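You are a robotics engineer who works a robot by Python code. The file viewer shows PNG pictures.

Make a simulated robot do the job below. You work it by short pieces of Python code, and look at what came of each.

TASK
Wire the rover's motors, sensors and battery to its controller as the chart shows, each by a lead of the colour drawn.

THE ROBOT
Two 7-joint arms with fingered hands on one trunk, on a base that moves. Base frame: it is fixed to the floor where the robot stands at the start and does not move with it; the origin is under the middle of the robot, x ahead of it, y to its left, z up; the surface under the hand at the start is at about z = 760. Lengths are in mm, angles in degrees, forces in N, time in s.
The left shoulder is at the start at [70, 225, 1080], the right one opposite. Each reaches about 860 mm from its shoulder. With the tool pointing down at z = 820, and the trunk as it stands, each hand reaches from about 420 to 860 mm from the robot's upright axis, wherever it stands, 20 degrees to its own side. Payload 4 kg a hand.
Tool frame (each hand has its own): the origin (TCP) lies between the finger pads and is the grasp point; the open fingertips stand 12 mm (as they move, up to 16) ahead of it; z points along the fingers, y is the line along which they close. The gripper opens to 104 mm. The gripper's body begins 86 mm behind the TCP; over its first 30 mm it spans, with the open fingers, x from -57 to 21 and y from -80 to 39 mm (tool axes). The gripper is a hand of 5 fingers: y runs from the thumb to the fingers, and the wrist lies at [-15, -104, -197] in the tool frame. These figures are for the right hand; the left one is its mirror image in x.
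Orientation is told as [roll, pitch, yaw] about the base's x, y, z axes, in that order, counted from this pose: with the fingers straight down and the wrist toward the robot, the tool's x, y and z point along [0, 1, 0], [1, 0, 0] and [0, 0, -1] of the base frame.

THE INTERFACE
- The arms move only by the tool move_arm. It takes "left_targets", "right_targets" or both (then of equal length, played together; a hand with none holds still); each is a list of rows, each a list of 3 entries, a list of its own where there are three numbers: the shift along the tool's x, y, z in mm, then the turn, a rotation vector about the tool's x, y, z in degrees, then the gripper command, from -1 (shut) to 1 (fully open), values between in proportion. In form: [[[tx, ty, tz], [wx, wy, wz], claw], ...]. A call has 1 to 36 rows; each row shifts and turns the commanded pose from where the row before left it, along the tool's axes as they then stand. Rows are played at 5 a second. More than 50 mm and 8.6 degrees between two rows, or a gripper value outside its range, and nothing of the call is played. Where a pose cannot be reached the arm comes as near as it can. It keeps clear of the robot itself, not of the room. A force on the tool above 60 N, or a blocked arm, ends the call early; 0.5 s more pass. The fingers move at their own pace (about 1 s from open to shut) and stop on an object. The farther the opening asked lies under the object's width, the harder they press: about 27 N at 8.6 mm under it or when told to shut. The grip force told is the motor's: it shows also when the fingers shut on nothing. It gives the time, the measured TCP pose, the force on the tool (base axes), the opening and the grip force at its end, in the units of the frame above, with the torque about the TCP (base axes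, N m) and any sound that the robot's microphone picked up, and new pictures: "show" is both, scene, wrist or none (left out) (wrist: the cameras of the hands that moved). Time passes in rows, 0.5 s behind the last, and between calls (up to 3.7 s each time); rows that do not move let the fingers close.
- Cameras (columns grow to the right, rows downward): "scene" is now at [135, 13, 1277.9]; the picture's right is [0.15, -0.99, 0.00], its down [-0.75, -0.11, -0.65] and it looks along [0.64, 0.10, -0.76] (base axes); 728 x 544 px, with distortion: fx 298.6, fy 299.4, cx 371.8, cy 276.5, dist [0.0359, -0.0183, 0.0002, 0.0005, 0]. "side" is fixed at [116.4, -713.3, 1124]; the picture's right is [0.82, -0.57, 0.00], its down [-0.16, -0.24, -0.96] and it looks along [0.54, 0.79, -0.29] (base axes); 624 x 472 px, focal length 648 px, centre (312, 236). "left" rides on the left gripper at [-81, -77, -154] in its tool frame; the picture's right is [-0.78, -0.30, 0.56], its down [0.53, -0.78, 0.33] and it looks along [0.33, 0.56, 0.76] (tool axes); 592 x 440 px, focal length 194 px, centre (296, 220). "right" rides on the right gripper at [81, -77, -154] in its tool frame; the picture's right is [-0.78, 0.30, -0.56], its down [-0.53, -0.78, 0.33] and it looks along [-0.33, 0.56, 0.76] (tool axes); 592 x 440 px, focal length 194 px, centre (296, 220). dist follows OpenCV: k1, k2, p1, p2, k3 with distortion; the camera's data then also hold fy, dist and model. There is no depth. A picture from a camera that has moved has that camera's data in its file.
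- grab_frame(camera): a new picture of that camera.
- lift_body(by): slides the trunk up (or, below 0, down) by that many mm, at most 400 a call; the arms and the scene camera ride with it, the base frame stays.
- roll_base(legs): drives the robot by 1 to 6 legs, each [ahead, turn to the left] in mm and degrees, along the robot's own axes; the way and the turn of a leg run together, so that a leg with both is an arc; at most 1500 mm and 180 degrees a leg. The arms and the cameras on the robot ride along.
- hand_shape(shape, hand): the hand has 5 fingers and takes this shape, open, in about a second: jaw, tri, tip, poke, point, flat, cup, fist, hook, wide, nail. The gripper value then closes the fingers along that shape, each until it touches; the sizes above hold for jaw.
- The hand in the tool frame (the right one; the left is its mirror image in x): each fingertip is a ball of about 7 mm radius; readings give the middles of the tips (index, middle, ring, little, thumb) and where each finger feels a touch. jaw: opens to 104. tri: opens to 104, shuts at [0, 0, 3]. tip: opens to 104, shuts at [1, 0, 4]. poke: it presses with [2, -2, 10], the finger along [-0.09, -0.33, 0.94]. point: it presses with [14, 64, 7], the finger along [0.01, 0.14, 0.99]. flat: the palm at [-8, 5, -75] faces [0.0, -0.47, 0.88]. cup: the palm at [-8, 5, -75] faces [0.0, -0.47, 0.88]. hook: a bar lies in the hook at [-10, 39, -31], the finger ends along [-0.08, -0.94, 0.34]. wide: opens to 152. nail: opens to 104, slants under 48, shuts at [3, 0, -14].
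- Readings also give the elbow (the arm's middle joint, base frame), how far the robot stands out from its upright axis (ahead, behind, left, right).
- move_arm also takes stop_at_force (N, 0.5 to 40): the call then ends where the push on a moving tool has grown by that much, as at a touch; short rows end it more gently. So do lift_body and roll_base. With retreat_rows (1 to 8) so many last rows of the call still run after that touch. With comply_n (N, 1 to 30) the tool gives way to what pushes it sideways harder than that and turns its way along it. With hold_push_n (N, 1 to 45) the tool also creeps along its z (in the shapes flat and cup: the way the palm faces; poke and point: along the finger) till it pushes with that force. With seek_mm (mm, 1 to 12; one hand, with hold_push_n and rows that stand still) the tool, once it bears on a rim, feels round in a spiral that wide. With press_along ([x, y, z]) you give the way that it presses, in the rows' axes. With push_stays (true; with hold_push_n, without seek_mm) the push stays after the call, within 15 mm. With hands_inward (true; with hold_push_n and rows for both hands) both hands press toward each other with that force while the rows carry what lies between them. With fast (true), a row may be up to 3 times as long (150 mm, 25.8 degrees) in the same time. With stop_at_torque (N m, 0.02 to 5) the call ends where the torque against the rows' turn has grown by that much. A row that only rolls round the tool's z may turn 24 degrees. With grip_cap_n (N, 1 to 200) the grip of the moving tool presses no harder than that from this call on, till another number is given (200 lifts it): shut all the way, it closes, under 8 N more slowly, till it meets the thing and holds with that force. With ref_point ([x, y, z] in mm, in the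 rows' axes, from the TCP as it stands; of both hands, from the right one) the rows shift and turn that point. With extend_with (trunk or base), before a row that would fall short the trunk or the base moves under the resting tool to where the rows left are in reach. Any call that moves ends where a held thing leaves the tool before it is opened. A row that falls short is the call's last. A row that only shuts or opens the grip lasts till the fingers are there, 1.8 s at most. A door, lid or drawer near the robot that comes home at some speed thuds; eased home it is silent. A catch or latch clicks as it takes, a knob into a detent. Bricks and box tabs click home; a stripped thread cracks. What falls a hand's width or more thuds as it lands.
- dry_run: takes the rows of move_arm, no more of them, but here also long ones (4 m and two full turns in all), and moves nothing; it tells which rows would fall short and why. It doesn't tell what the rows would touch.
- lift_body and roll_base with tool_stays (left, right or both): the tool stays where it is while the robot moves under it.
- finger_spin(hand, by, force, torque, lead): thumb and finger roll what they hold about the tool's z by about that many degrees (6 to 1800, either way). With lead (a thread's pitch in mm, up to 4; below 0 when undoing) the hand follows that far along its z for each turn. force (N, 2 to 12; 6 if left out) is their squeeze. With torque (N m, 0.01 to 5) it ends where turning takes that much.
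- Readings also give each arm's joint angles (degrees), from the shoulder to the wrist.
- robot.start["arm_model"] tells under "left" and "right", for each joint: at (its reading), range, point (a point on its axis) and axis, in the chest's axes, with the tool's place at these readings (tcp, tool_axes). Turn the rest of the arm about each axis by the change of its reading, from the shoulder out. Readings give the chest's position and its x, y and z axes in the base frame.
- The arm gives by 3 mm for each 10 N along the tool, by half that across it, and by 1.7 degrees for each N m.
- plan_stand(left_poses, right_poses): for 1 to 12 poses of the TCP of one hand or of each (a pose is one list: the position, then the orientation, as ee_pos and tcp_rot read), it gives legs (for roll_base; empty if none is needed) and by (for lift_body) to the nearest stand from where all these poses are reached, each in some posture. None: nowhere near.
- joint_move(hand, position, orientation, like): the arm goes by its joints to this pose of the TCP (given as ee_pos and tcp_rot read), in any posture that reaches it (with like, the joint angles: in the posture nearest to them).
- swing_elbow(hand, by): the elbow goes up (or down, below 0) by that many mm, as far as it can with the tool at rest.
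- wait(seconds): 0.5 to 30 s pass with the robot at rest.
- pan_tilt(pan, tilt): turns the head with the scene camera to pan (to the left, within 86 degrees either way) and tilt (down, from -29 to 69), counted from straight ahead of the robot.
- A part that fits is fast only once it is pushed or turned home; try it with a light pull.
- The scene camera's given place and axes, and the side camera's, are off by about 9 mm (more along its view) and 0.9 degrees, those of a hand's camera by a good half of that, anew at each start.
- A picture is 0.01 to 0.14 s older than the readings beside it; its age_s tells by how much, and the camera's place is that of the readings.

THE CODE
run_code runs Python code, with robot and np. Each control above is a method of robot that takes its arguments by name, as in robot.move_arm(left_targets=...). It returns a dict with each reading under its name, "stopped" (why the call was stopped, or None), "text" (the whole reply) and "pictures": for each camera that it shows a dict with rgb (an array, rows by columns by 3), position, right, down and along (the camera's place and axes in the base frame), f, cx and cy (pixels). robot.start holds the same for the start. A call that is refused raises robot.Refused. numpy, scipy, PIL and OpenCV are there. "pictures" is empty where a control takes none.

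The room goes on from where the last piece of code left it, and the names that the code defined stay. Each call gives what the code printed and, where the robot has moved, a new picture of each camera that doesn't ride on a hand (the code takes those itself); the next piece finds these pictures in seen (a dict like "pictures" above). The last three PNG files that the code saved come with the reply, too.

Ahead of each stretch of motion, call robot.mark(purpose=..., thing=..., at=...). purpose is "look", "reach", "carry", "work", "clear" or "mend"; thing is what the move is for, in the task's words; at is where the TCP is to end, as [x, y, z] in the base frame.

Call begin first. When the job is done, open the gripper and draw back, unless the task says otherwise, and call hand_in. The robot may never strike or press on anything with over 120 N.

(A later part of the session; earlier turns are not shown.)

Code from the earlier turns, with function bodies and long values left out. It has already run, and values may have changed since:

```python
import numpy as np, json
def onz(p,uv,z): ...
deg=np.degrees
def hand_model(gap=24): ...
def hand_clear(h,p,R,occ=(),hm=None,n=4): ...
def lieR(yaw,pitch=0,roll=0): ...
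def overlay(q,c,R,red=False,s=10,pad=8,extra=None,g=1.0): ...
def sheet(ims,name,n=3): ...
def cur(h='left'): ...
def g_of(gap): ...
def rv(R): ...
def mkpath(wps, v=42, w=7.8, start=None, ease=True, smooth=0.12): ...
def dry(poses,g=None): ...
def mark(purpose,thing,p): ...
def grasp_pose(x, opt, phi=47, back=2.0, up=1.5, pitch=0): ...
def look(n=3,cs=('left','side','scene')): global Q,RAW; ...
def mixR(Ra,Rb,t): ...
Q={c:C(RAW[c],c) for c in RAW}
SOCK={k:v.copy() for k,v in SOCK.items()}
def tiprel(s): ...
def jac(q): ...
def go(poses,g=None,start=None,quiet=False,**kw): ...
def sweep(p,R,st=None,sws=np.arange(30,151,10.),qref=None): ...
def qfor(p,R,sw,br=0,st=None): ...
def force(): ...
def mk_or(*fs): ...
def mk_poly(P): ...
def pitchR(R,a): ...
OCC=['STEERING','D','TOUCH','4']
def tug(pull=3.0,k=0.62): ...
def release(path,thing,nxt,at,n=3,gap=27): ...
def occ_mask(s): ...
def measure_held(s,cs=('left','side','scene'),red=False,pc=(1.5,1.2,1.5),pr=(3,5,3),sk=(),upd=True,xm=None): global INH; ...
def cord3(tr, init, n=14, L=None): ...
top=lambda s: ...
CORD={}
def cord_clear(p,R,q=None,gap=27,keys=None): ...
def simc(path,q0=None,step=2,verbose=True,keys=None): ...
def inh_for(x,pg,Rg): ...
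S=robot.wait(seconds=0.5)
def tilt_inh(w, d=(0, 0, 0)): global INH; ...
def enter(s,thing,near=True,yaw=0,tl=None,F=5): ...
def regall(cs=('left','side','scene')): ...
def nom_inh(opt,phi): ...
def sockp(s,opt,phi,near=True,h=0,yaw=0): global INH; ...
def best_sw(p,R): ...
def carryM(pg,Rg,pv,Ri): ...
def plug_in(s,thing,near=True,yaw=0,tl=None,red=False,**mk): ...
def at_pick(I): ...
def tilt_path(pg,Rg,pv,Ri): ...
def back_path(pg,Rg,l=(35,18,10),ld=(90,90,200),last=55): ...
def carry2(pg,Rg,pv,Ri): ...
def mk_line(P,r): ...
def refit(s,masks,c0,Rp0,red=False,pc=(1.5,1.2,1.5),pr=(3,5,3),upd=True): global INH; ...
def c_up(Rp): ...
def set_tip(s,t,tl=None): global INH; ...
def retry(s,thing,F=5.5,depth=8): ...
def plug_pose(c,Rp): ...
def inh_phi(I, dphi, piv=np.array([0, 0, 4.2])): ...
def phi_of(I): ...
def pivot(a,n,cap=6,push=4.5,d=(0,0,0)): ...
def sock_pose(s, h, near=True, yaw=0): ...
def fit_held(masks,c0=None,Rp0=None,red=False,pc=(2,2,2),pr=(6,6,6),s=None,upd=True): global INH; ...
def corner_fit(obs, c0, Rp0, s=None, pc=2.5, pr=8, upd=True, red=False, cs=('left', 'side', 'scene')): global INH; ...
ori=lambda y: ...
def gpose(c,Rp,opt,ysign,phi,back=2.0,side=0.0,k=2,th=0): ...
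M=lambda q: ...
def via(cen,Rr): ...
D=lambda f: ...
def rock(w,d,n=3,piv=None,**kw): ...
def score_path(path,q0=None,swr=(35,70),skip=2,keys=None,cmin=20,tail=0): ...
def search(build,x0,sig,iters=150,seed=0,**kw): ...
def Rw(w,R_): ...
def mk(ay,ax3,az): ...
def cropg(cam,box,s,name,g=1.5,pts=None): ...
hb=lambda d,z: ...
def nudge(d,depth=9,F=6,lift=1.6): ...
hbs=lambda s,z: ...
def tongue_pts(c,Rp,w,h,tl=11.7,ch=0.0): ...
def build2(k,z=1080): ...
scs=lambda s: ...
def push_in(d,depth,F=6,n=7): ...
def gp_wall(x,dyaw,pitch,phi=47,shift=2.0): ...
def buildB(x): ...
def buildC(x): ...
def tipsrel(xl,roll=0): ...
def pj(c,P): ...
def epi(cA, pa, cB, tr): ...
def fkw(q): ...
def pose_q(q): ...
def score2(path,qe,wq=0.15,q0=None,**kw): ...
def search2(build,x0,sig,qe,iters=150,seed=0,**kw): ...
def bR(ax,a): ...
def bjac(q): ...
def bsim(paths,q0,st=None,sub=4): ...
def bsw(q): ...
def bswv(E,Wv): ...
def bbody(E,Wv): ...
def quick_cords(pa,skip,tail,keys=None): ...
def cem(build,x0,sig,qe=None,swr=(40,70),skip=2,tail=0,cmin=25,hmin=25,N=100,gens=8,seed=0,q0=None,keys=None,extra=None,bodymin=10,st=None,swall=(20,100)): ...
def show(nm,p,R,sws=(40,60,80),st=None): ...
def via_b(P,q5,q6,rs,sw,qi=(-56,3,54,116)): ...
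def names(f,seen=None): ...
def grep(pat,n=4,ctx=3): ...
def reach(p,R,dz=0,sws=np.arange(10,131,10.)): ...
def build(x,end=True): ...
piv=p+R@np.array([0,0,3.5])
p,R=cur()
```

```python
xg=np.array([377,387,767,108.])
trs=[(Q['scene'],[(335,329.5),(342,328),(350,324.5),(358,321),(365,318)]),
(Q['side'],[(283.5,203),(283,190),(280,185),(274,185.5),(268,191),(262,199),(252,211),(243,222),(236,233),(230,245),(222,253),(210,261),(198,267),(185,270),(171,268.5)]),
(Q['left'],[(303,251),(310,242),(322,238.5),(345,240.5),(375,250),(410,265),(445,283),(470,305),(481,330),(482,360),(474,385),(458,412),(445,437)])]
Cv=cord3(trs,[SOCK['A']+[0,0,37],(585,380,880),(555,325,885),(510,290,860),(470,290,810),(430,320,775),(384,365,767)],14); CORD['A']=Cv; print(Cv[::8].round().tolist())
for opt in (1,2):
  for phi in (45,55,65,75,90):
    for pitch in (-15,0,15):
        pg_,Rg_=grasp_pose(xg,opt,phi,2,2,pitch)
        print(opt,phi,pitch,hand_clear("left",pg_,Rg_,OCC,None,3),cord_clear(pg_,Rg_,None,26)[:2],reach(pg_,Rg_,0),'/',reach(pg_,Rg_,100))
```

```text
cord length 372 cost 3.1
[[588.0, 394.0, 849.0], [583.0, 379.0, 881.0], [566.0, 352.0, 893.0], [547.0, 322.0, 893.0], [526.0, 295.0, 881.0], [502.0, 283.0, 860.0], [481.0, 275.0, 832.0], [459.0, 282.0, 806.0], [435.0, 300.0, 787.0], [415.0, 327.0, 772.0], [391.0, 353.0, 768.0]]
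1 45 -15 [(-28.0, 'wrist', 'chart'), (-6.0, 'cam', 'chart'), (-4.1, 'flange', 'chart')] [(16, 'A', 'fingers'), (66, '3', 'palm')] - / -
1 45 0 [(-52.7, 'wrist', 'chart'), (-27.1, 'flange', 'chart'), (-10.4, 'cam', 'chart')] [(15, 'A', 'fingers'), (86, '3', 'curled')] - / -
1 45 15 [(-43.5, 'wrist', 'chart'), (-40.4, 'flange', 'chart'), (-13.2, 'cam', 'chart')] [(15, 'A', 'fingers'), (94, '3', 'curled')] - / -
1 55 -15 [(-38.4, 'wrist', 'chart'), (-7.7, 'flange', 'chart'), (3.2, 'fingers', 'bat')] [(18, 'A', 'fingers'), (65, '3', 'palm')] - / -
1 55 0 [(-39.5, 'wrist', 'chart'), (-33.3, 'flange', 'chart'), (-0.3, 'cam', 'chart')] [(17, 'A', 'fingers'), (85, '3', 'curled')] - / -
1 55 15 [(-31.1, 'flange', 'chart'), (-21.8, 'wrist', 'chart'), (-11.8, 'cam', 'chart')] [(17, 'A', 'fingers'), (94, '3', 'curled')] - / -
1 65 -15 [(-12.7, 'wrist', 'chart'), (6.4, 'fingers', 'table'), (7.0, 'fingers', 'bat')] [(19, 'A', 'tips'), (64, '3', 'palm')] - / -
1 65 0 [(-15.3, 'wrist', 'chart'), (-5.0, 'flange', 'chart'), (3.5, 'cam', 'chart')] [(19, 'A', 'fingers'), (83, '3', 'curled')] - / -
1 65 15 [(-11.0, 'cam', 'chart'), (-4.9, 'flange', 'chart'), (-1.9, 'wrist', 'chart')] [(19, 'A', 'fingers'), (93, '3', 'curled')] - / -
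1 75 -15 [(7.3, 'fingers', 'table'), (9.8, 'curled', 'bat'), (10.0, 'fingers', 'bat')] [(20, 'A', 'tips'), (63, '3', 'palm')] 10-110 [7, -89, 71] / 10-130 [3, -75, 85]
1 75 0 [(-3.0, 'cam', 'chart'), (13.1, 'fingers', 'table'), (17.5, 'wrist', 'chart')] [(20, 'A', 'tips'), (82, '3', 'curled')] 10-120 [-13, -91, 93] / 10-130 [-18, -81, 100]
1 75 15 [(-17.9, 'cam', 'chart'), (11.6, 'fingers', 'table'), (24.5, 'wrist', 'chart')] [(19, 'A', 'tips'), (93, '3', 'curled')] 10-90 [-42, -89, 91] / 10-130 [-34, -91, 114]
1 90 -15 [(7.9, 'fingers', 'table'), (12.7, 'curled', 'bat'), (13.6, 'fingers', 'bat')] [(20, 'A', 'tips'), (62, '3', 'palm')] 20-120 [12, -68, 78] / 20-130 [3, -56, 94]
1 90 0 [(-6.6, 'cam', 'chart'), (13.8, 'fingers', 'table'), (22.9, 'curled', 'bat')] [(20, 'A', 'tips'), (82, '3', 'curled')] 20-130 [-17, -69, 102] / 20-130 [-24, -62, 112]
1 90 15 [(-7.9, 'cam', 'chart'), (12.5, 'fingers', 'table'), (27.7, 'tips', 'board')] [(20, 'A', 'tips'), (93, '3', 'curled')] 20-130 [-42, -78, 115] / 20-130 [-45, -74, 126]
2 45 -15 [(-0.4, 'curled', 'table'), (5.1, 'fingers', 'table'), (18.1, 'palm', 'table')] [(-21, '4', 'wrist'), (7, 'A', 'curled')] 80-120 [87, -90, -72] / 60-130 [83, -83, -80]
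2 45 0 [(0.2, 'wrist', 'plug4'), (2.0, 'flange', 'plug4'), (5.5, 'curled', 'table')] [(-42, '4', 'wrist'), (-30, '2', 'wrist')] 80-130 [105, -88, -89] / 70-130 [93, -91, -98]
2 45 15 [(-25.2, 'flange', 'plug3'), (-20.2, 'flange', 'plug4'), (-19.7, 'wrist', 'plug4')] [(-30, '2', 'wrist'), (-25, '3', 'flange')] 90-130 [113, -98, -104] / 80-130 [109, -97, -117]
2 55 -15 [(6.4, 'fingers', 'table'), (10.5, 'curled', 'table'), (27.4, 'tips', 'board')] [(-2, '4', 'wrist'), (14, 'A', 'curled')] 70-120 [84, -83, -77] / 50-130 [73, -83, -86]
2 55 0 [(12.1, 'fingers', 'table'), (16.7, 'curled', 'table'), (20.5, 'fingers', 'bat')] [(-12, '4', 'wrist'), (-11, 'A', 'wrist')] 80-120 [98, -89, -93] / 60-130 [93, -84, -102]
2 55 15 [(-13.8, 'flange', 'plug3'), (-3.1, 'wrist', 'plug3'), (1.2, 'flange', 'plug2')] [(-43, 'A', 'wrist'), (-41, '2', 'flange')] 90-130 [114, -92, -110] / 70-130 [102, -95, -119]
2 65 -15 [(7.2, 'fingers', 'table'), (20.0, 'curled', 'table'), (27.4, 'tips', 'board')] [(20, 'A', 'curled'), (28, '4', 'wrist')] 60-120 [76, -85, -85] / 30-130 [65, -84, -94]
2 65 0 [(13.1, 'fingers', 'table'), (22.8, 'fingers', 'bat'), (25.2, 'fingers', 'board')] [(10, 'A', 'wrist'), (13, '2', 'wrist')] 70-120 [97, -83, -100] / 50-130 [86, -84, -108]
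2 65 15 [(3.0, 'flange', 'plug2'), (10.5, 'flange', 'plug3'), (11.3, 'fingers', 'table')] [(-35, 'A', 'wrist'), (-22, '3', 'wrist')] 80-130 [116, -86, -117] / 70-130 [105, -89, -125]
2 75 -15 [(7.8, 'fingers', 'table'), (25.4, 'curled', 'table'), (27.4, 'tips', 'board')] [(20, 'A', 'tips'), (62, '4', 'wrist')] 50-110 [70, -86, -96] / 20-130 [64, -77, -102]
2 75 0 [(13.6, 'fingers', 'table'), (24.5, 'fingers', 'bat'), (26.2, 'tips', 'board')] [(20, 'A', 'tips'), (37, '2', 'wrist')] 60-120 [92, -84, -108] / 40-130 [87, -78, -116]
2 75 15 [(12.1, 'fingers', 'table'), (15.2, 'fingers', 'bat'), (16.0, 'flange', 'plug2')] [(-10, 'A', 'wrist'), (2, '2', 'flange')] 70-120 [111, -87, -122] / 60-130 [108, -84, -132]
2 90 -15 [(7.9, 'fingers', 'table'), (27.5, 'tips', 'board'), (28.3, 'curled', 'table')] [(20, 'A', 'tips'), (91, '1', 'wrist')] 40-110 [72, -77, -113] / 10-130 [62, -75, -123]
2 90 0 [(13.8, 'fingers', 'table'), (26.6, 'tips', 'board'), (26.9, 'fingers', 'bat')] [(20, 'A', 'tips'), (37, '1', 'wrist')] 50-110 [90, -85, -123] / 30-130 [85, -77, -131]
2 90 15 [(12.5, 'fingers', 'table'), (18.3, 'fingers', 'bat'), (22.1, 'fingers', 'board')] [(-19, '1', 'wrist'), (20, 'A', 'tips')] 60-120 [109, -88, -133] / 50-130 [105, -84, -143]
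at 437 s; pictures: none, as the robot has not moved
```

```python
for near,yaw in ((False,0),(True,-90)):
  for phi in (45,50,55,60,65):
    for h in (0,13):
        p,R=sockp('PUSHER',2,phi,near,h,yaw)
        print('far' if not near else 'rolled',phi,h,hand_clear('left',p,R,OCC,hand_model(16),2),cord_clear(p,R,None,16,keys=list('BCD1234'))[:3],reach(p,R))
for phi in (52,56,60):
    for pitch in (-6,-10,-14):
        pg_,Rg_=grasp_pose(xg,2,phi,2,2,pitch)
        print(phi,pitch,hand_clear("left",pg_,Rg_,OCC,None,3),cord_clear(pg_,Rg_,qfor(pg_,Rg_,85),26)[:4],reach(pg_,Rg_,0))
sweep(*grasp_pose(xg,2,57,2,2,-12),sws=np.arange(50,131,10.))
```

```text
far 45 0 [(9.2, 'tips', 'PUSHER_m'), (16.7, 'fingers', 'PUSHER_m')] [(1, 'C', 'fingers'), (14, '2', 'palm'), (16, 'D', 'palm')] 30-70 [102, -97, -163]
far 45 13 [(22.2, 'tips', 'PUSHER_m'), (29.7, 'fingers', 'PUSHER_m')] [(0, 'C', 'tips'), (16, '2', 'fingers'), (25, 'D', 'fingers')] 30-80 [111, -92, -162]
far 50 0 [(9.2, 'tips', 'PUSHER_m'), (15.8, 'fingers', 'PUSHER_m')] [(2, 'C', 'fingers'), (5, 'D', 'palm'), (13, '2', 'palm')] 30-50 [97, -102, -167]
far 50 13 [(22.2, 'tips', 'PUSHER_m'), (28.8, 'fingers', 'PUSHER_m')] [(0, 'C', 'tips'), (14, '2', 'fingers'), (15, 'D', 'palm')] 30-60 [106, -97, -166]
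far 55 0 [(9.2, 'tips', 'PUSHER_m'), (14.9, 'fingers', 'PUSHER_m')] [(-5, 'D', 'palm'), (2, 'C', 'fingers'), (13, '2', 'palm')] -
far 55 13 [(22.2, 'tips', 'PUSHER_m'), (27.9, 'fingers', 'PUSHER_m')] [(0, 'C', 'tips'), (5, 'D', 'palm'), (13, '2', 'fingers')] -
far 60 0 [(9.1, 'tips', 'PUSHER_m'), (14.0, 'fingers', 'PUSHER_m')] [(-16, 'D', 'palm'), (-4, 'C', 'palm'), (13, '2', 'palm')] 100-100 [156, -80, 165]
far 60 13 [(22.1, 'tips', 'PUSHER_m'), (27.0, 'fingers', 'PUSHER_m')] [(-5, 'D', 'palm'), (0, 'C', 'tips'), (11, '2', 'palm')] 100-100 [157, -80, 166]
far 65 0 [(9.1, 'tips', 'PUSHER_m'), (13.0, 'fingers', 'PUSHER_m')] [(-15, 'D', 'palm'), (-13, 'C', 'palm'), (13, '2', 'palm')] 80-100 [150, -85, 164]
far 65 13 [(22.1, 'tips', 'PUSHER_m'), (25.2, 'palm', 'plugD')] [(-15, 'D', 'palm'), (-1, 'C', 'palm'), (12, '2', 'palm')] 90-100 [160, -82, 161]
rolled 45 0 [(9.2, 'tips', 'PUSHER_m'), (10.8, 'cam', 'chart')] [(-18, '4', 'flange'), (-11, '2', 'fingers'), (-8, 'C', 'fingers')] 50-120 [-10, -37, 23]
rolled 45 13 [(13.6, 'cam', 'chart'), (22.2, 'tips', 'PUSHER_m')] [(-26, '4', 'flange'), (-4, 'C', 'tips'), (0, '2', 'fingers')] 60-120 [-8, -37, 21]
rolled 50 0 [(9.2, 'tips', 'PUSHER_m'), (9.3, 'cam', 'chart')] [(-14, '2', 'fingers'), (-8, 'C', 'fingers'), (-3, '4', 'flange')] 60-120 [-20, -39, 27]
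rolled 50 13 [(10.8, 'cam', 'chart'), (17.1, 'wrist', 'chart')] [(-13, '4', 'flange'), (-6, '2', 'fingers'), (-4, 'C', 'tips')] 70-120 [-22, -43, 37]
rolled 55 0 [(4.2, 'cam', 'chart'), (9.2, 'tips', 'PUSHER_m')] [(-9, '2', 'fingers'), (-8, 'C', 'fingers'), (7, '4', 'palm')] 70-120 [-31, -47, 40]
rolled 55 13 [(4.7, 'cam', 'chart'), (13.4, 'wrist', 'chart')] [(-12, '2', 'fingers'), (-4, 'C', 'tips'), (0, '4', 'flange')] 80-120 [-29, -47, 39]
rolled 60 0 [(4.2, 'cam', 'chart'), (9.1, 'tips', 'PUSHER_m')] [(-8, 'C', 'fingers'), (-5, '2', 'curled'), (2, '4', 'palm')] 70-120 [-38, -51, 41]
rolled 60 13 [(4.2, 'cam', 'chart'), (11.2, 'wrist', 'chart')] [(-13, '2', 'fingers'), (-5, 'C', 'tips'), (6, '4', 'palm')] 100-120 [-36, -56, 49]
rolled 65 0 [(-0.4, 'wrist', 'chart'), (4.2, 'cam', 'chart')] [(-10, '2', 'curled'), (-7, 'C', 'fingers'), (-2, '4', 'palm')] -
rolled 65 13 [(3.4, 'wrist', 'chart'), (4.2, 'cam', 'chart')] [(-7, '2', 'fingers'), (-5, 'C', 'tips'), (2, '4', 'palm')] 100-120 [-41, -60, 48]
52 -6 [(9.6, 'fingers', 'table'), (11.0, 'curled', 'table'), (22.5, 'curled', 'bat')] [(-18, '4', 'wrist'), (-1, 'A', 'wrist'), (0, '2', 'wrist'), (15, '3', 'wrist')] 80-120 [93, -88, -85]
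52 -10 [(8.0, 'fingers', 'table'), (9.4, 'curled', 'table'), (24.5, 'curled', 'bat')] [(-15, '4', 'wrist'), (10, 'A', 'wrist'), (11, '2', 'wrist'), (27, '3', 'wrist')] 70-120 [90, -87, -81]
52 -14 [(6.4, 'fingers', 'table'), (7.7, 'curled', 'table'), (26.4, 'curled', 'bat')] [(-11, '4', 'wrist'), (11, 'A', 'curled'), (22, '2', 'wrist'), (38, '3', 'wrist')] 70-120 [86, -85, -76]
56 -6 [(10.0, 'fingers', 'table'), (15.4, 'curled', 'table'), (24.2, 'fingers', 'bat')] [(-7, '4', 'wrist'), (8, '2', 'wrist'), (8, 'A', 'wrist'), (20, '3', 'wrist')] 70-120 [92, -85, -88]
56 -10 [(8.4, 'fingers', 'table'), (13.8, 'curled', 'table'), (26.3, 'fingers', 'bat')] [(-4, '4', 'wrist'), (14, 'A', 'curled'), (19, '2', 'wrist'), (32, '3', 'wrist')] 70-120 [89, -84, -83]
56 -14 [(6.9, 'fingers', 'table'), (12.0, 'curled', 'table'), (27.3, 'tips', 'board')] [(-1, '4', 'wrist'), (14, 'A', 'curled'), (30, '2', 'wrist'), (44, '3', 'wrist')] 70-120 [85, -83, -79]
60 -6 [(10.4, 'fingers', 'table'), (19.8, 'curled', 'table'), (25.0, 'fingers', 'bat')] [(6, '4', 'wrist'), (16, 'A', 'curled'), (17, '2', 'wrist'), (26, '3', 'wrist')] 70-120 [92, -83, -90]
60 -10 [(8.8, 'fingers', 'table'), (18.1, 'curled', 'table'), (26.9, 'tips', 'board')] [(8, '4', 'wrist'), (16, 'A', 'curled'), (28, '2', 'wrist'), (39, '3', 'wrist')] 70-120 [88, -81, -86]
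60 -14 [(7.2, 'fingers', 'table'), (16.2, 'curled', 'table'), (27.3, 'tips', 'board')] [(11, '4', 'wrist'), (17, 'A', 'curled'), (39, '2', 'wrist'), (51, '3', 'wrist')] 70-120 [84, -80, -81]
  sw 50 room 63 body 106 [  -8.   42.  -13.  106.   54. -121.  -95.] [-126.  121.   85.]
  sw 60 room 67 body 119 [  -5.   49.  -22.  106.   62. -114.  -90.] [-118.  114.   90.]
  sw 70 room 71 body 129 [   1.   56.  -33.  106.   69. -107.  -87.] [-111.  107.   93.]
  sw 80 room 72 body 136 [ 11.  62. -48. 106.  75. -99. -84.] [-105.   99.   96.]
  sw 90 room 73 body 141 [ 25.  66. -67. 106.  81. -91. -82.] [-99.  91.  98.]
  sw 100 room 73 body 142 [ 45.  68. -92. 106.  87. -83. -82.] [-93.  83.  98.]
  sw 110 room 73 body 141 [  64.   66. -115.  106.   92.  -74.  -81.] [-88.  74.  99.]
  sw 120 room 73 body 138 [  78.   61. -134.  106.   98.  -66.  -82.] [-82.  66.  98.]
  sw 130 room 73 body 134 [  87.   55. -149.  106.  105.  -58.  -84.] [-75.  58.  96.]
at 437 s; pictures: none, as the robot has not moved
```

```python
p0,Rs0=cur(); pg,Rg=grasp_pose(xg,2,57,2,2,-12); print(pg,Rg.round(2)); print(deg(rv(Rg@Rs0.T)))
ret=[(p0+[-3,3,14],Rs0),(p0+[-14,4,42],Rs0),(p0+[-28,6,80],Rs0),(p0+[-45,10,125],Rs0),(np.array([505,420,985.]),Rs0)]
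path=mkpath(ret,v=30); qs=simc(path,step=1)
def cam_at(p,R,q=None):
    q=dict(q or Q['left']); pc,Rc=cur(); E=R@Rc.T
    return q,E,pc
print(Q['left'].keys() if isinstance(Q['left'],dict) else type(Q['left']))
def proj_at(p,R,X):
    pc,Rc=cur(); return pj('left',[pc+Rc@(R.T@(np.array(x,float)-p)) for x in X])
for i in (len(path)-3,len(path)-1): print(proj_at(*path[i],[xg[:3]]))
```

```text
[377.63 383.21 771.71] [[ 0.37 -0.93 -0.  ]
 [-0.76 -0.3   0.57]
 [-0.53 -0.21 -0.82]]
[  13.76   -3.69 -171.66]
n=8 room 133@0 body 73 joint 17(j4)@7 hand (3.9, 'tips', 'plugA')@0 max dq 5 end sw 24 [-32.  24.  64. 127.  71. -80.  28.]
cords (-16, '1', 'palm') @ 0
  0 [587. 400. 847.] sw 21 [-21.  23.  44. 104.  60. -63.  15.] (3.9, 'tips', 'plugA') (-16, '1', 'palm')
  1 [577. 400. 871.] sw 22 [-22.  23.  46. 109.  61. -66.  18.] (13.8, 'tips', 'plugA') (-12, '1', 'palm')
  2 [568. 402. 895.] sw 23 [-24.  24.  48. 113.  61. -69.  21.] (37.3, 'tips', 'plugA') (-7, '1', 'palm')
  3 [559. 403. 920.] sw 23 [-25.  25.  51. 117.  63. -72.  24.] (62.5, 'tips', 'plugA') (-4, '1', 'curled')
  4 [551. 405. 946.] sw 24 [-26.  26.  54. 120.  64. -75.  27.] (89.3, 'tips', 'plugA') (16, '1', 'curled')
  5 [538. 409. 966.] sw 24 [-28.  26.  57. 123.  67. -77.  29.] (109.7, 'tips', 'plug1') (36, '1', 'curled')
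  6 [517. 416. 980.] sw 24 [-30.  25.  62. 126.  70. -80.  29.] (123.4, 'tips', 'plug1') (57, '1', 'curled')
  7 [505. 420. 985.] sw 24 [-32.  24.  64. 127.  71. -80.  28.] (128.7, 'tips', 'plug1') (64, '1', 'tips')
  7 [505. 420. 985.] sw 24 [-32.  24.  64. 127.  71. -80.  28.] (128.7, 'tips', 'plug1') (64, '1', 'tips')
dict_keys(['position', 'right', 'down', 'along', 'f', 'cx', 'cy', 'age_s', 'rgb'])
[[318.42 415.29]]
[[319.67 381.69]]
at 437 s; pictures: none, as the robot has not moved
```

```python
p,R=cur(); mark('work','orange lead in socket A',p+[0,0,-2])
go([(p+[0,0,-3],R),(p+[0,0,-5.5],R)],quiet=True); print(force())
p0,Rs0=cur()
ret=[(p0+[-1,4,16],Rs0),(p0+[-11,8,44],Rs0),(p0+[-27,10,82],Rs0),(p0+[-46,13,127],Rs0),(np.array([505,420,985.]),Rs0)]
path=mkpath(ret,v=30,start=(p0+[0,0,2.5],Rs0))
mark('clear','orange lead in socket A',path[-1][0])
go([(p0+[0,0,1],Rs0),(p0+[0,0,2.5],Rs0)]+path,g_of(24))
look(10); regall()
cropg('left',(0,0,592,440),2,'c.png',1.1)
c_=pj('left',[xg[:3]])[0].round().astype(int); cropg('left',(c_[0]-22,c_[1]-20,c_[0]+22,c_[1]+20),20,'a.png',1.1)
cropg('side',(170,110,340,290),6,'b.png',1.2)
```

```text
[-0.54  0.03  6.5 ]
t 440.1 stop: None | p [505.98 421.72 983.6 ] F [-0.    0.95  0.3 ] Tq [-0.03 -0.02 -0.01] gap 26.9 gf 0.0 
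  q [-31.9, 24.2, 64.1, 127.2, 71.5, -79.9, 28.3] sw 25 arm clear 174 chest z 1238.0 tips [0.0, 19.2, 4.3] [-0.5, -20.2, 2.7]
   left joints allow a turn about the tool's z of : [200.0, -140.0]
  err [ 0.98  1.72 -1.4 ] [-0.07  0.39  0.  ]
no sockets
at 440 s; pictures: scene, side, c.png, a.png, b.png
```

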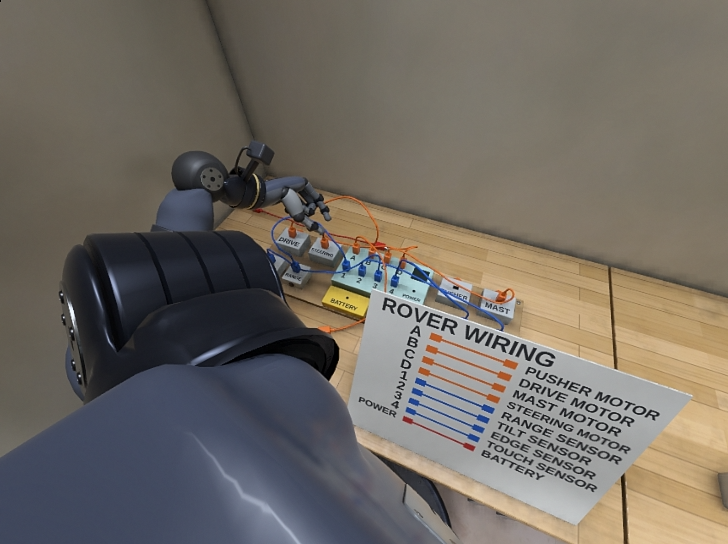

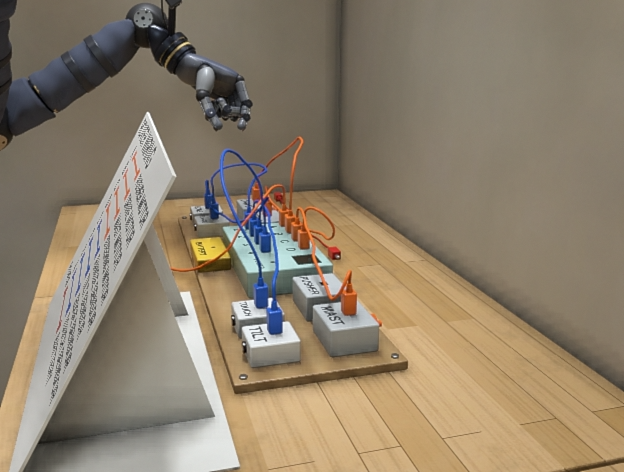

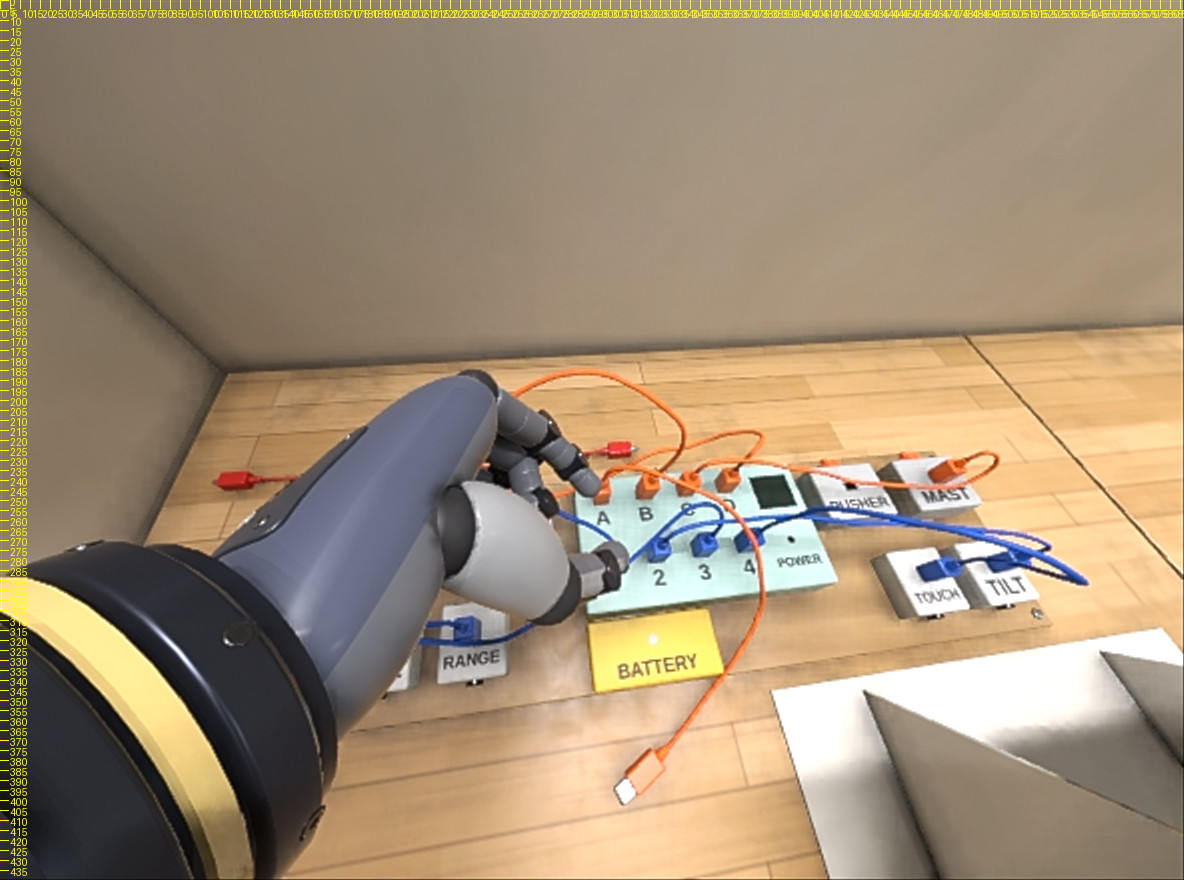

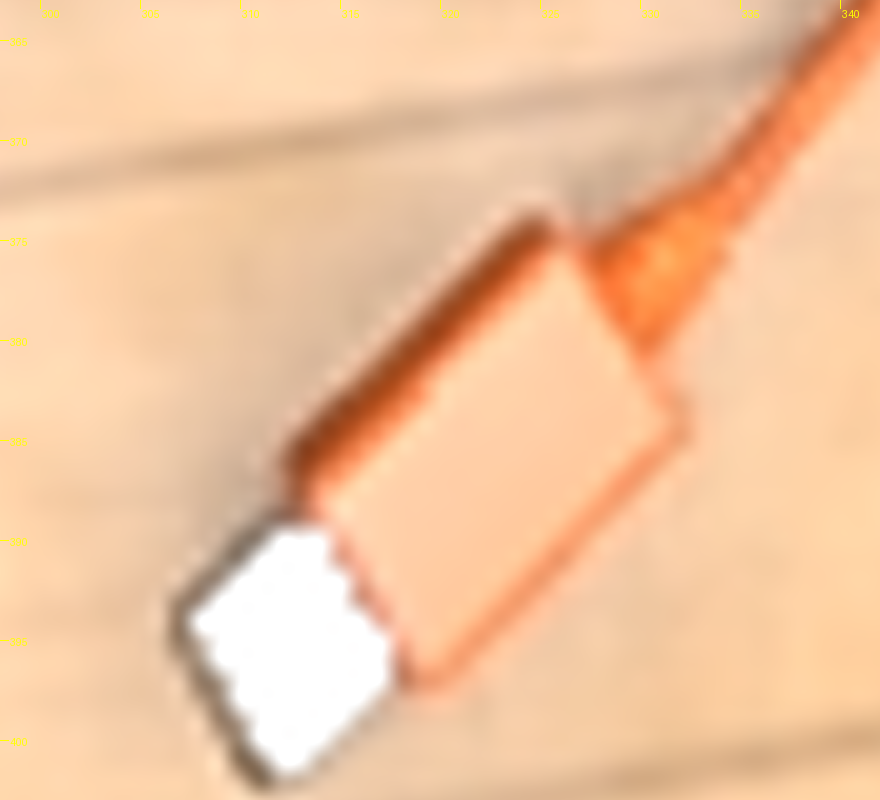

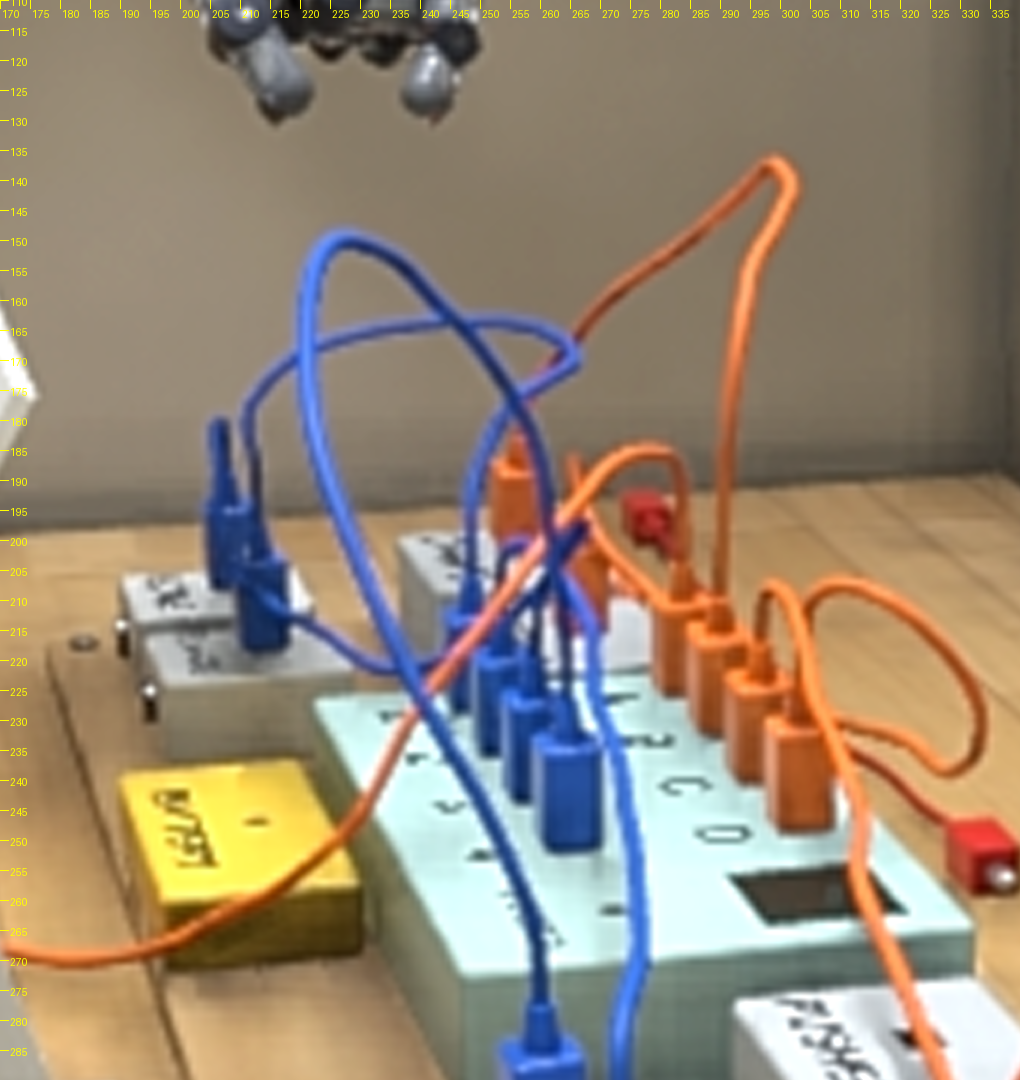

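```python
P4=np.array([onz(Q['left'],px,774.3) for px in [(326.3,374.3),(332.7,384.5),(319.3,398),(313,387.7)]]); print(P4.round(1),np.linalg.norm(P4-np.roll(P4,1,0),axis=1))
T4=np.array([onz(Q['left'],px,771) for px in [(307.3,394),(312.2,402.3)]]); print(np.linalg.norm(T4[0]-T4[1]))
a=P4[2:].mean(0)-P4[:2].mean(0); xg=np.r_[P4.mean(0)[:2],767.2,deg(np.arctan2(a[1],a[0]))]; print(xg)
sheet([overlay(Q['left'],xg[:3],lieR(xg[3],0,r_),False,pad=10,g=1.0) for r_ in (0,90)],'a.png')
for phi in (75,85,95,105):
    for pitch in (-10,0):
        pg_,Rg_=grasp_pose(xg,1,phi,2,2,pitch)
        print(phi,pitch,hand_clear("left",pg_,Rg_,OCC,None,3),cord_clear(pg_,Rg_,None,26)[:2],reach(pg_,Rg_,0))
for (u,v) in ((340,500),(335,540),(370,520)):
    for yaw in (80,100,120,140):
        pg_,Rg_=grasp_pose(np.array([u,v,767,yaw]),1,39,2,2,0)
        print(u,v,yaw,hand_clear("left",pg_,Rg_,OCC,None,3),reach(pg_,Rg_,0))
```

```text
[[387.  376.1 774.3]
 [373.5 368.8 774.3]
 [360.9 392.5 774.3]
 [373.9 399.9 774.3]] [27.17 15.39 26.83 14.91]
11.82341443288038
[373.84 384.35 767.2  118.4 ]
75 -10 [(4.5, 'wrist', 'chart'), (9.5, 'fingers', 'table'), (16.0, 'fingers', 'bat')] [(19, 'A', 'tips'), (71, '3', 'fingers')] 10-120 [7, -95, 95]
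75 0 [(-1.8, 'wrist', 'chart'), (9.4, 'cam', 'chart'), (9.6, 'flange', 'chart')] [(19, 'A', 'tips'), (84, '3', 'curled')] -
85 -10 [(10.0, 'fingers', 'table'), (18.0, 'cam', 'chart'), (19.5, 'fingers', 'bat')] [(19, 'A', 'tips'), (71, '3', 'fingers')] 10-120 [3, -82, 96]
85 0 [(-2.9, 'cam', 'chart'), (13.9, 'fingers', 'table'), (25.7, 'fingers', 'bat')] [(19, 'A', 'tips'), (85, '3', 'fingers')] 10-120 [-13, -87, 105]
95 -10 [(10.2, 'fingers', 'table'), (15.1, 'cam', 'chart'), (22.5, 'fingers', 'bat')] [(19, 'A', 'tips'), (73, '3', 'fingers')] 20-120 [1, -67, 95]
95 0 [(-4.3, 'cam', 'chart'), (14.0, 'fingers', 'table'), (28.6, 'fingers', 'bat')] [(19, 'A', 'tips'), (87, '3', 'fingers')] 20-130 [-18, -73, 115]
105 -10 [(10.0, 'fingers', 'table'), (25.4, 'fingers', 'bat'), (26.5, 'curled', 'bat')] [(19, 'A', 'tips'), (75, '3', 'fingers')] 30-130 [8, -53, 70]
105 0 [(13.8, 'fingers', 'table'), (21.5, 'cam', 'chart'), (30.9, 'tips', 'board')] [(19, 'A', 'tips'), (88, '3', 'fingers')] 30-130 [-28, -69, 146]
340 500 80 [(8.5, 'fingers', 'table'), (19.9, 'cam', 'table'), (29.3, 'curled', 'table')] 30-120 [-47, -87, 63]
340 500 100 [(8.5, 'fingers', 'table'), (19.9, 'cam', 'table'), (29.3, 'curled', 'table')] 10-130 [-40, -96, 54]
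340 500 120 [(6.3, 'wrist', 'chart'), (8.5, 'fingers', 'table'), (19.9, 'cam', 'table')] 10-130 [-33, -109, 54]
340 500 140 [(-13.6, 'cam', 'bat'), (8.5, 'fingers', 'table'), (8.9, 'cam', 'board')] 10-120 [48, -106, 125]
335 540 80 [(8.5, 'fingers', 'table'), (19.9, 'cam', 'table'), (29.3, 'curled', 'table')] 40-130 [-37, -95, 83]
335 540 100 [(8.5, 'fingers', 'table'), (19.9, 'cam', 'table'), (29.3, 'curled', 'table')] 20-130 [-29, -99, 70]
335 540 120 [(8.5, 'fingers', 'table'), (19.9, 'cam', 'table'), (29.3, 'curled', 'table')] 10-130 [-21, -108, 65]
335 540 140 [(-12.5, 'cam', 'bat'), (8.5, 'fingers', 'table'), (8.9, 'cam', 'board')] 10-130 [41, -105, 119]
370 520 80 [(8.5, 'fingers', 'table'), (19.9, 'cam', 'table'), (29.3, 'curled', 'table')] 30-130 [-44, -80, 59]
370 520 100 [(8.5, 'fingers', 'table'), (19.9, 'cam', 'table'), (25.6, 'fingers', 'board')] 20-130 [-21, -103, 72]
370 520 120 [(8.5, 'fingers', 'table'), (18.4, 'fingers', 'RANGE_m'), (19.0, 'fingers', 'board')] 10-130 [-24, -109, 57]
370 520 140 [(-13.6, 'cam', 'bat'), (3.8, 'cam', 'ctl'), (5.4, 'fingers', 'RANGE_m')] 10-120 [39, -110, 111]
at 440 s; pictures: a.png
```

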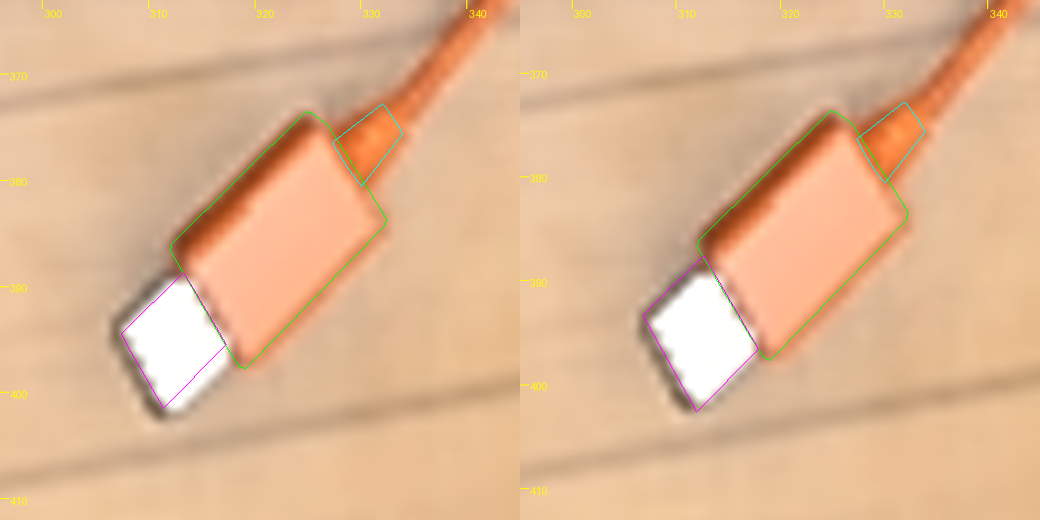

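```python
print(CORD['C'][::5].round(1).tolist())
cropg('left',(330,205,520,275),6,'a.png',1.0,pts=pj('left',CORD['C'][::3]))
for ph_ in (98,102,106):
    for pitch in (-3,0):
        pg_,Rg_=grasp_pose(xg,1,ph_,2,2,pitch)
        print(ph_,pitch,hand_clear("left",pg_,Rg_,OCC,None,3),reach(pg_,Rg_,0))
pg,Rg=grasp_pose(xg,1,104,2,2,0); sweep(pg,Rg,sws=np.arange(20,100,10.))
xe=np.array([345,505,767,98.]); pe,Re=grasp_pose(xe,1,37,2,2,0); print(hand_clear("left",pe,Re,OCC,None,3)); sweep(pe,Re,sws=np.arange(20,100,10.))
for ph_ in (35,40,45): print(ph_); sweep(*sockp('PUSHER',1,ph_,True,0,-90),sws=np.arange(30,100,20.))
```

```text
[[587.4, 309.7, 849.0], [587.0, 301.0, 863.9], [585.8, 286.1, 872.5], [585.1, 269.3, 872.7], [584.4, 252.9, 867.1], [582.2, 236.9, 860.9], [579.3, 220.8, 855.5], [579.4, 204.1, 851.0], [579.3, 187.4, 846.8], [575.3, 171.1, 842.1], [570.4, 155.2, 837.5], [568.9, 138.4, 834.1], [566.7, 121.2, 831.8], [564.8, 104.3, 828.7], [564.5, 87.3, 824.3], [563.2, 70.3, 820.8], [560.4, 53.2, 820.9], [559.0, 36.5, 825.3], [559.7, 22.1, 834.8], [563.6, 14.0, 849.6], [571.3, 16.0, 863.9], [576.9, 24.9, 858.0]]
98 -3 [(7.5, 'cam', 'chart'), (12.9, 'fingers', 'table'), (27.7, 'fingers', 'bat')] 20-130 [-15, -66, 113]
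98 0 [(3.3, 'cam', 'chart'), (14.0, 'fingers', 'table'), (29.3, 'fingers', 'bat')] 20-130 [-20, -68, 116]
102 -3 [(12.8, 'fingers', 'table'), (18.0, 'cam', 'chart'), (28.7, 'fingers', 'bat')] 30-130 [-20, -65, 133]
102 0 [(13.2, 'cam', 'chart'), (13.9, 'fingers', 'table'), (30.3, 'fingers', 'bat')] 30-130 [-24, -65, 126]
106 -3 [(12.7, 'fingers', 'table'), (29.0, 'cam', 'chart'), (29.7, 'fingers', 'bat')] 30-130 [-6, -46, 78]
106 0 [(13.8, 'fingers', 'table'), (24.4, 'cam', 'chart'), (30.9, 'tips', 'board')] 30-130 [-29, -67, 146]
  sw 20 room 95 body -11 [-52.  -6.  26. 132.   2. -45.  45.] [-178.   45. -135.]
  sw 30 room 95 body 18 [-55.   2.  21. 132.  -4. -45.  58.] [ 176.   45. -122.]
  sw 40 room 95 body 39 [-58.  10.  16. 132.  -9. -46.  71.] [ 171.   46. -109.]
  sw 50 room 95 body 60 [-60.  19.  12. 132. -14. -48.  84.] [166.  48. -96.]
  sw 60 room 95 body 79 [-62.  28.   9. 132. -18. -51.  95.] [162.  51. -85.]
  sw 70 room 95 body 98 [-63.  37.   5. 132. -22. -54. 107.] [158.  54. -73.]
  sw 80 room 95 body 113 [-64.  45.   0. 132. -24. -58. 117.] [156.  58. -63.]
  sw 90 room 95 body 113 [-63.  54.  -5. 132. -26. -62. 127.] [154.  62. -53.]
[(8.1, 'fingers', 'table'), (13.3, 'cam', 'table'), (28.4, 'curled', 'table')]
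  sw 20 room 34 body 28 [-48.   7.   7. 122. -54. -74.  34.] [ 126.   74. -146.]
  sw 30 room 34 body 48 [-49.  15.   2. 122. -50. -81.  39.] [ 130.   81. -141.]
  sw 40 room 34 body 68 [-49.  24.  -3. 122. -47. -88.  45.] [ 133.   88. -135.]
  sw 50 room 34 body 76 [-48.  32.  -9. 122. -42. -94.  52.] [ 138.   94. -128.]
  sw 60 room 34 body 76 [ -45.   40.  -15.  122.  -37. -100.   59.] [ 143.  100. -121.]
  sw 70 room 34 body 76 [ -42.   48.  -24.  122.  -31. -105.   66.] [ 149.  105. -114.]
  sw 80 room 34 body 76 [ -35.   56.  -34.  122.  -24. -109.   75.] [ 156.  109. -105.]
  sw 90 room 34 body 76 [ -24.   62.  -49.  122.  -16. -112.   84.] [164. 112. -96.]
35
  sw 30 room 33 body 82 [ 38.  27. -17.  52.  80. -98. -52.] [-100.   98.  128.]
  sw 50 room 65 body 96 [ 42.  34. -38.  52.  97. -89. -51.] [-83.  89. 129.]
  sw 70 room 79 body 107 [ 50.  40. -61.  52. 116. -80. -54.] [-64.  80. 126.]
  sw 90 room 79 body 113 [ 61.  42. -86.  52. 135. -72. -59.] [-45.  72. 121.]
40
  sw 30 room 27 body 82 [  41.   26.  -19.   44.   81. -100.  -53.] [-99. 100. 127.]
  sw 50 room 56 body 93 [ 45.  32. -40.  44. 100. -92. -53.] [-80.  92. 127.]
  sw 70 room 66 body 102 [ 52.  36. -62.  44. 118. -85. -56.] [-62.  85. 124.]
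  sw 90 room 66 body 108 [ 61.  38. -86.  44. 137. -79. -60.] [-43.  79. 120.]
45
  sw 30 room 25 body 82 [  46.   24.  -21.   33.   82. -102.  -56.] [-98. 102. 124.]
  sw 50 room 47 body 90 [ 49.  28. -42.  33. 101. -96. -56.] [-79.  96. 124.]
  sw 70 room 54 body 96 [ 54.  32. -63.  33. 120. -91. -58.] [-60.  91. 122.]
  sw 90 room 54 body 100 [ 61.  33. -86.  33. 140. -86. -62.] [-40.  86. 118.]
at 440 s; pictures: a.png
```

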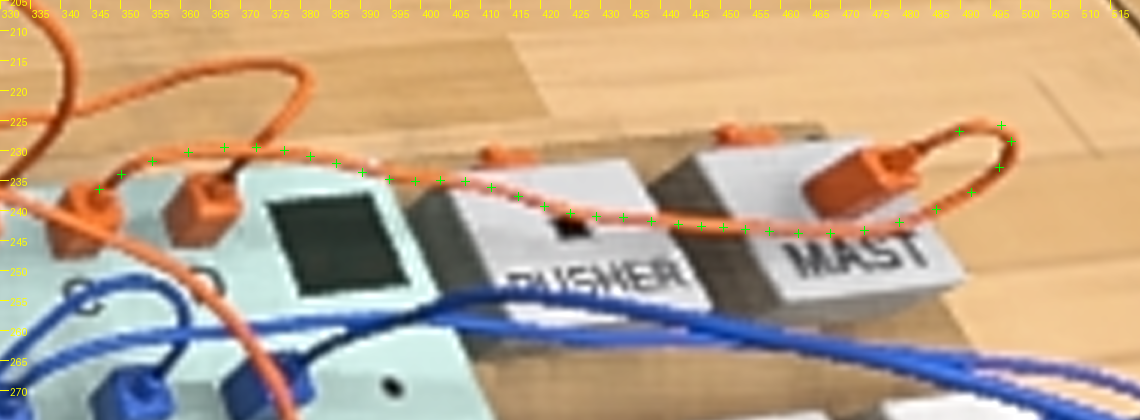

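```python
trs=[(Q['side'],[(248.3,204),(248.5,192),(251,183),(255,177),(261,173),(266,169.5),(263,165),(255,163.5),(243,164),(230,165.5),(220,168.5),(213,174),(211.5,182),(212.5,195)])]
cropg('scene',(255,190,400,300),7,'b.png',1.2,pts=pj('scene',CORD['1'][::3]))
p0,Rs0=cur(); pg,Rg=grasp_pose(xg,1,104,2,2,0); ph=pg+[0,0,38]
def build(x):
    return mkpath([(np.array(x[0:3]),Rw(x[3:6],mixR(Rs0,Rg,0.4))),(np.array(x[6:9]),Rw(x[9:12],mixR(Rs0,Rg,0.8))),(ph,Rg)],start=(p0,Rs0),v=36)
xs=cem(build,[455,425,915,0,0,0,395,400,840,0,0,0],[12,12,12,4,4,4]*2,None,swr=(32,60),skip=0,cmin=25,hmin=18,N=80,gens=6,swall=(15,75),bodymin=12)
path=build(xs); qs=simc(path,step=1); dry(path)
```

```text
13.1 {'n': 10, 'jm': 4, 'sw': 31, 'swr': (27, 37), 'room': 92, 'body': 17, 'cord': 37, 'hand': 18, 'dq': 15, 'q': [-57.0, 1.0, 24.0, 139.0, 1.0, -50.0, 55.0]} [476. 420. 941.  15.  11.  -1. 425. 400. 832.   2.  10.  16.]
n=10 room 88@7 body 16 joint 4(j4)@4 hand (18.5, 'tips', 'bat')@7 max dq 15 end sw 31 [-57.   1.  24. 139.   1. -50.  55.]
cords (37, '3', 'tips') @ 6
  0 [503. 422. 982.] sw 27 [-33.  26.  63. 129.  68. -81.  31.] (125.3, 'tips', 'plug1') (61, '1', 'tips')
  1 [496. 421. 973.] sw 30 [-35.  28.  60. 133.  60. -84.  36.] (116.3, 'tips', 'plug1') (55, '1', 'tips')
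  2 [487. 421. 959.] sw 33 [-36.  30.  56. 136.  52. -87.  40.] (103.6, 'tips', 'plug1') (49, '1', 'tips')
  3 [476. 420. 942.] sw 37 [-37.  32.  50. 139.  43. -90.  45.] (90.3, 'tips', 'plug1') (45, '1', 'tips')
  4 [464. 417. 915.] sw 36 [-38.  27.  45. 140.  34. -89.  50.] (72.5, 'tips', 'plug1') (45, '1', 'tips')
  5 [450. 411. 876.] sw 33 [-39.  20.  38. 139.  23. -85.  54.] (54.8, 'tips', 'ctl') (44, '3', 'tips')
  6 [433. 403. 841.] sw 28 [-40.  13.  32. 138.  13. -81.  59.] (35.0, 'tips', 'bat') (37, '3', 'tips')
  7 [413. 396. 824.] sw 26 [-44.   7.  29. 139.   7. -72.  59.] (18.5, 'tips', 'bat') (51, 'A', 'tips')
  8 [387. 387. 813.] sw 29 [-53.   3.  26. 139.   3. -57.  56.] (23.1, 'cam', 'chart') (38, 'A', 'tips')
  9 [374. 383. 810.] sw 31 [-57.   1.  24. 139.   1. -50.  55.] (22.5, 'cam', 'chart') (40, 'A', 'tips')
  9 [374. 383. 810.] sw 31 [-57.   1.  24. 139.   1. -50.  55.] (22.5, 'cam', 'chart') (40, 'A', 'tips')
every row is in reach
at 440 s; pictures: scene, side, b.png
```

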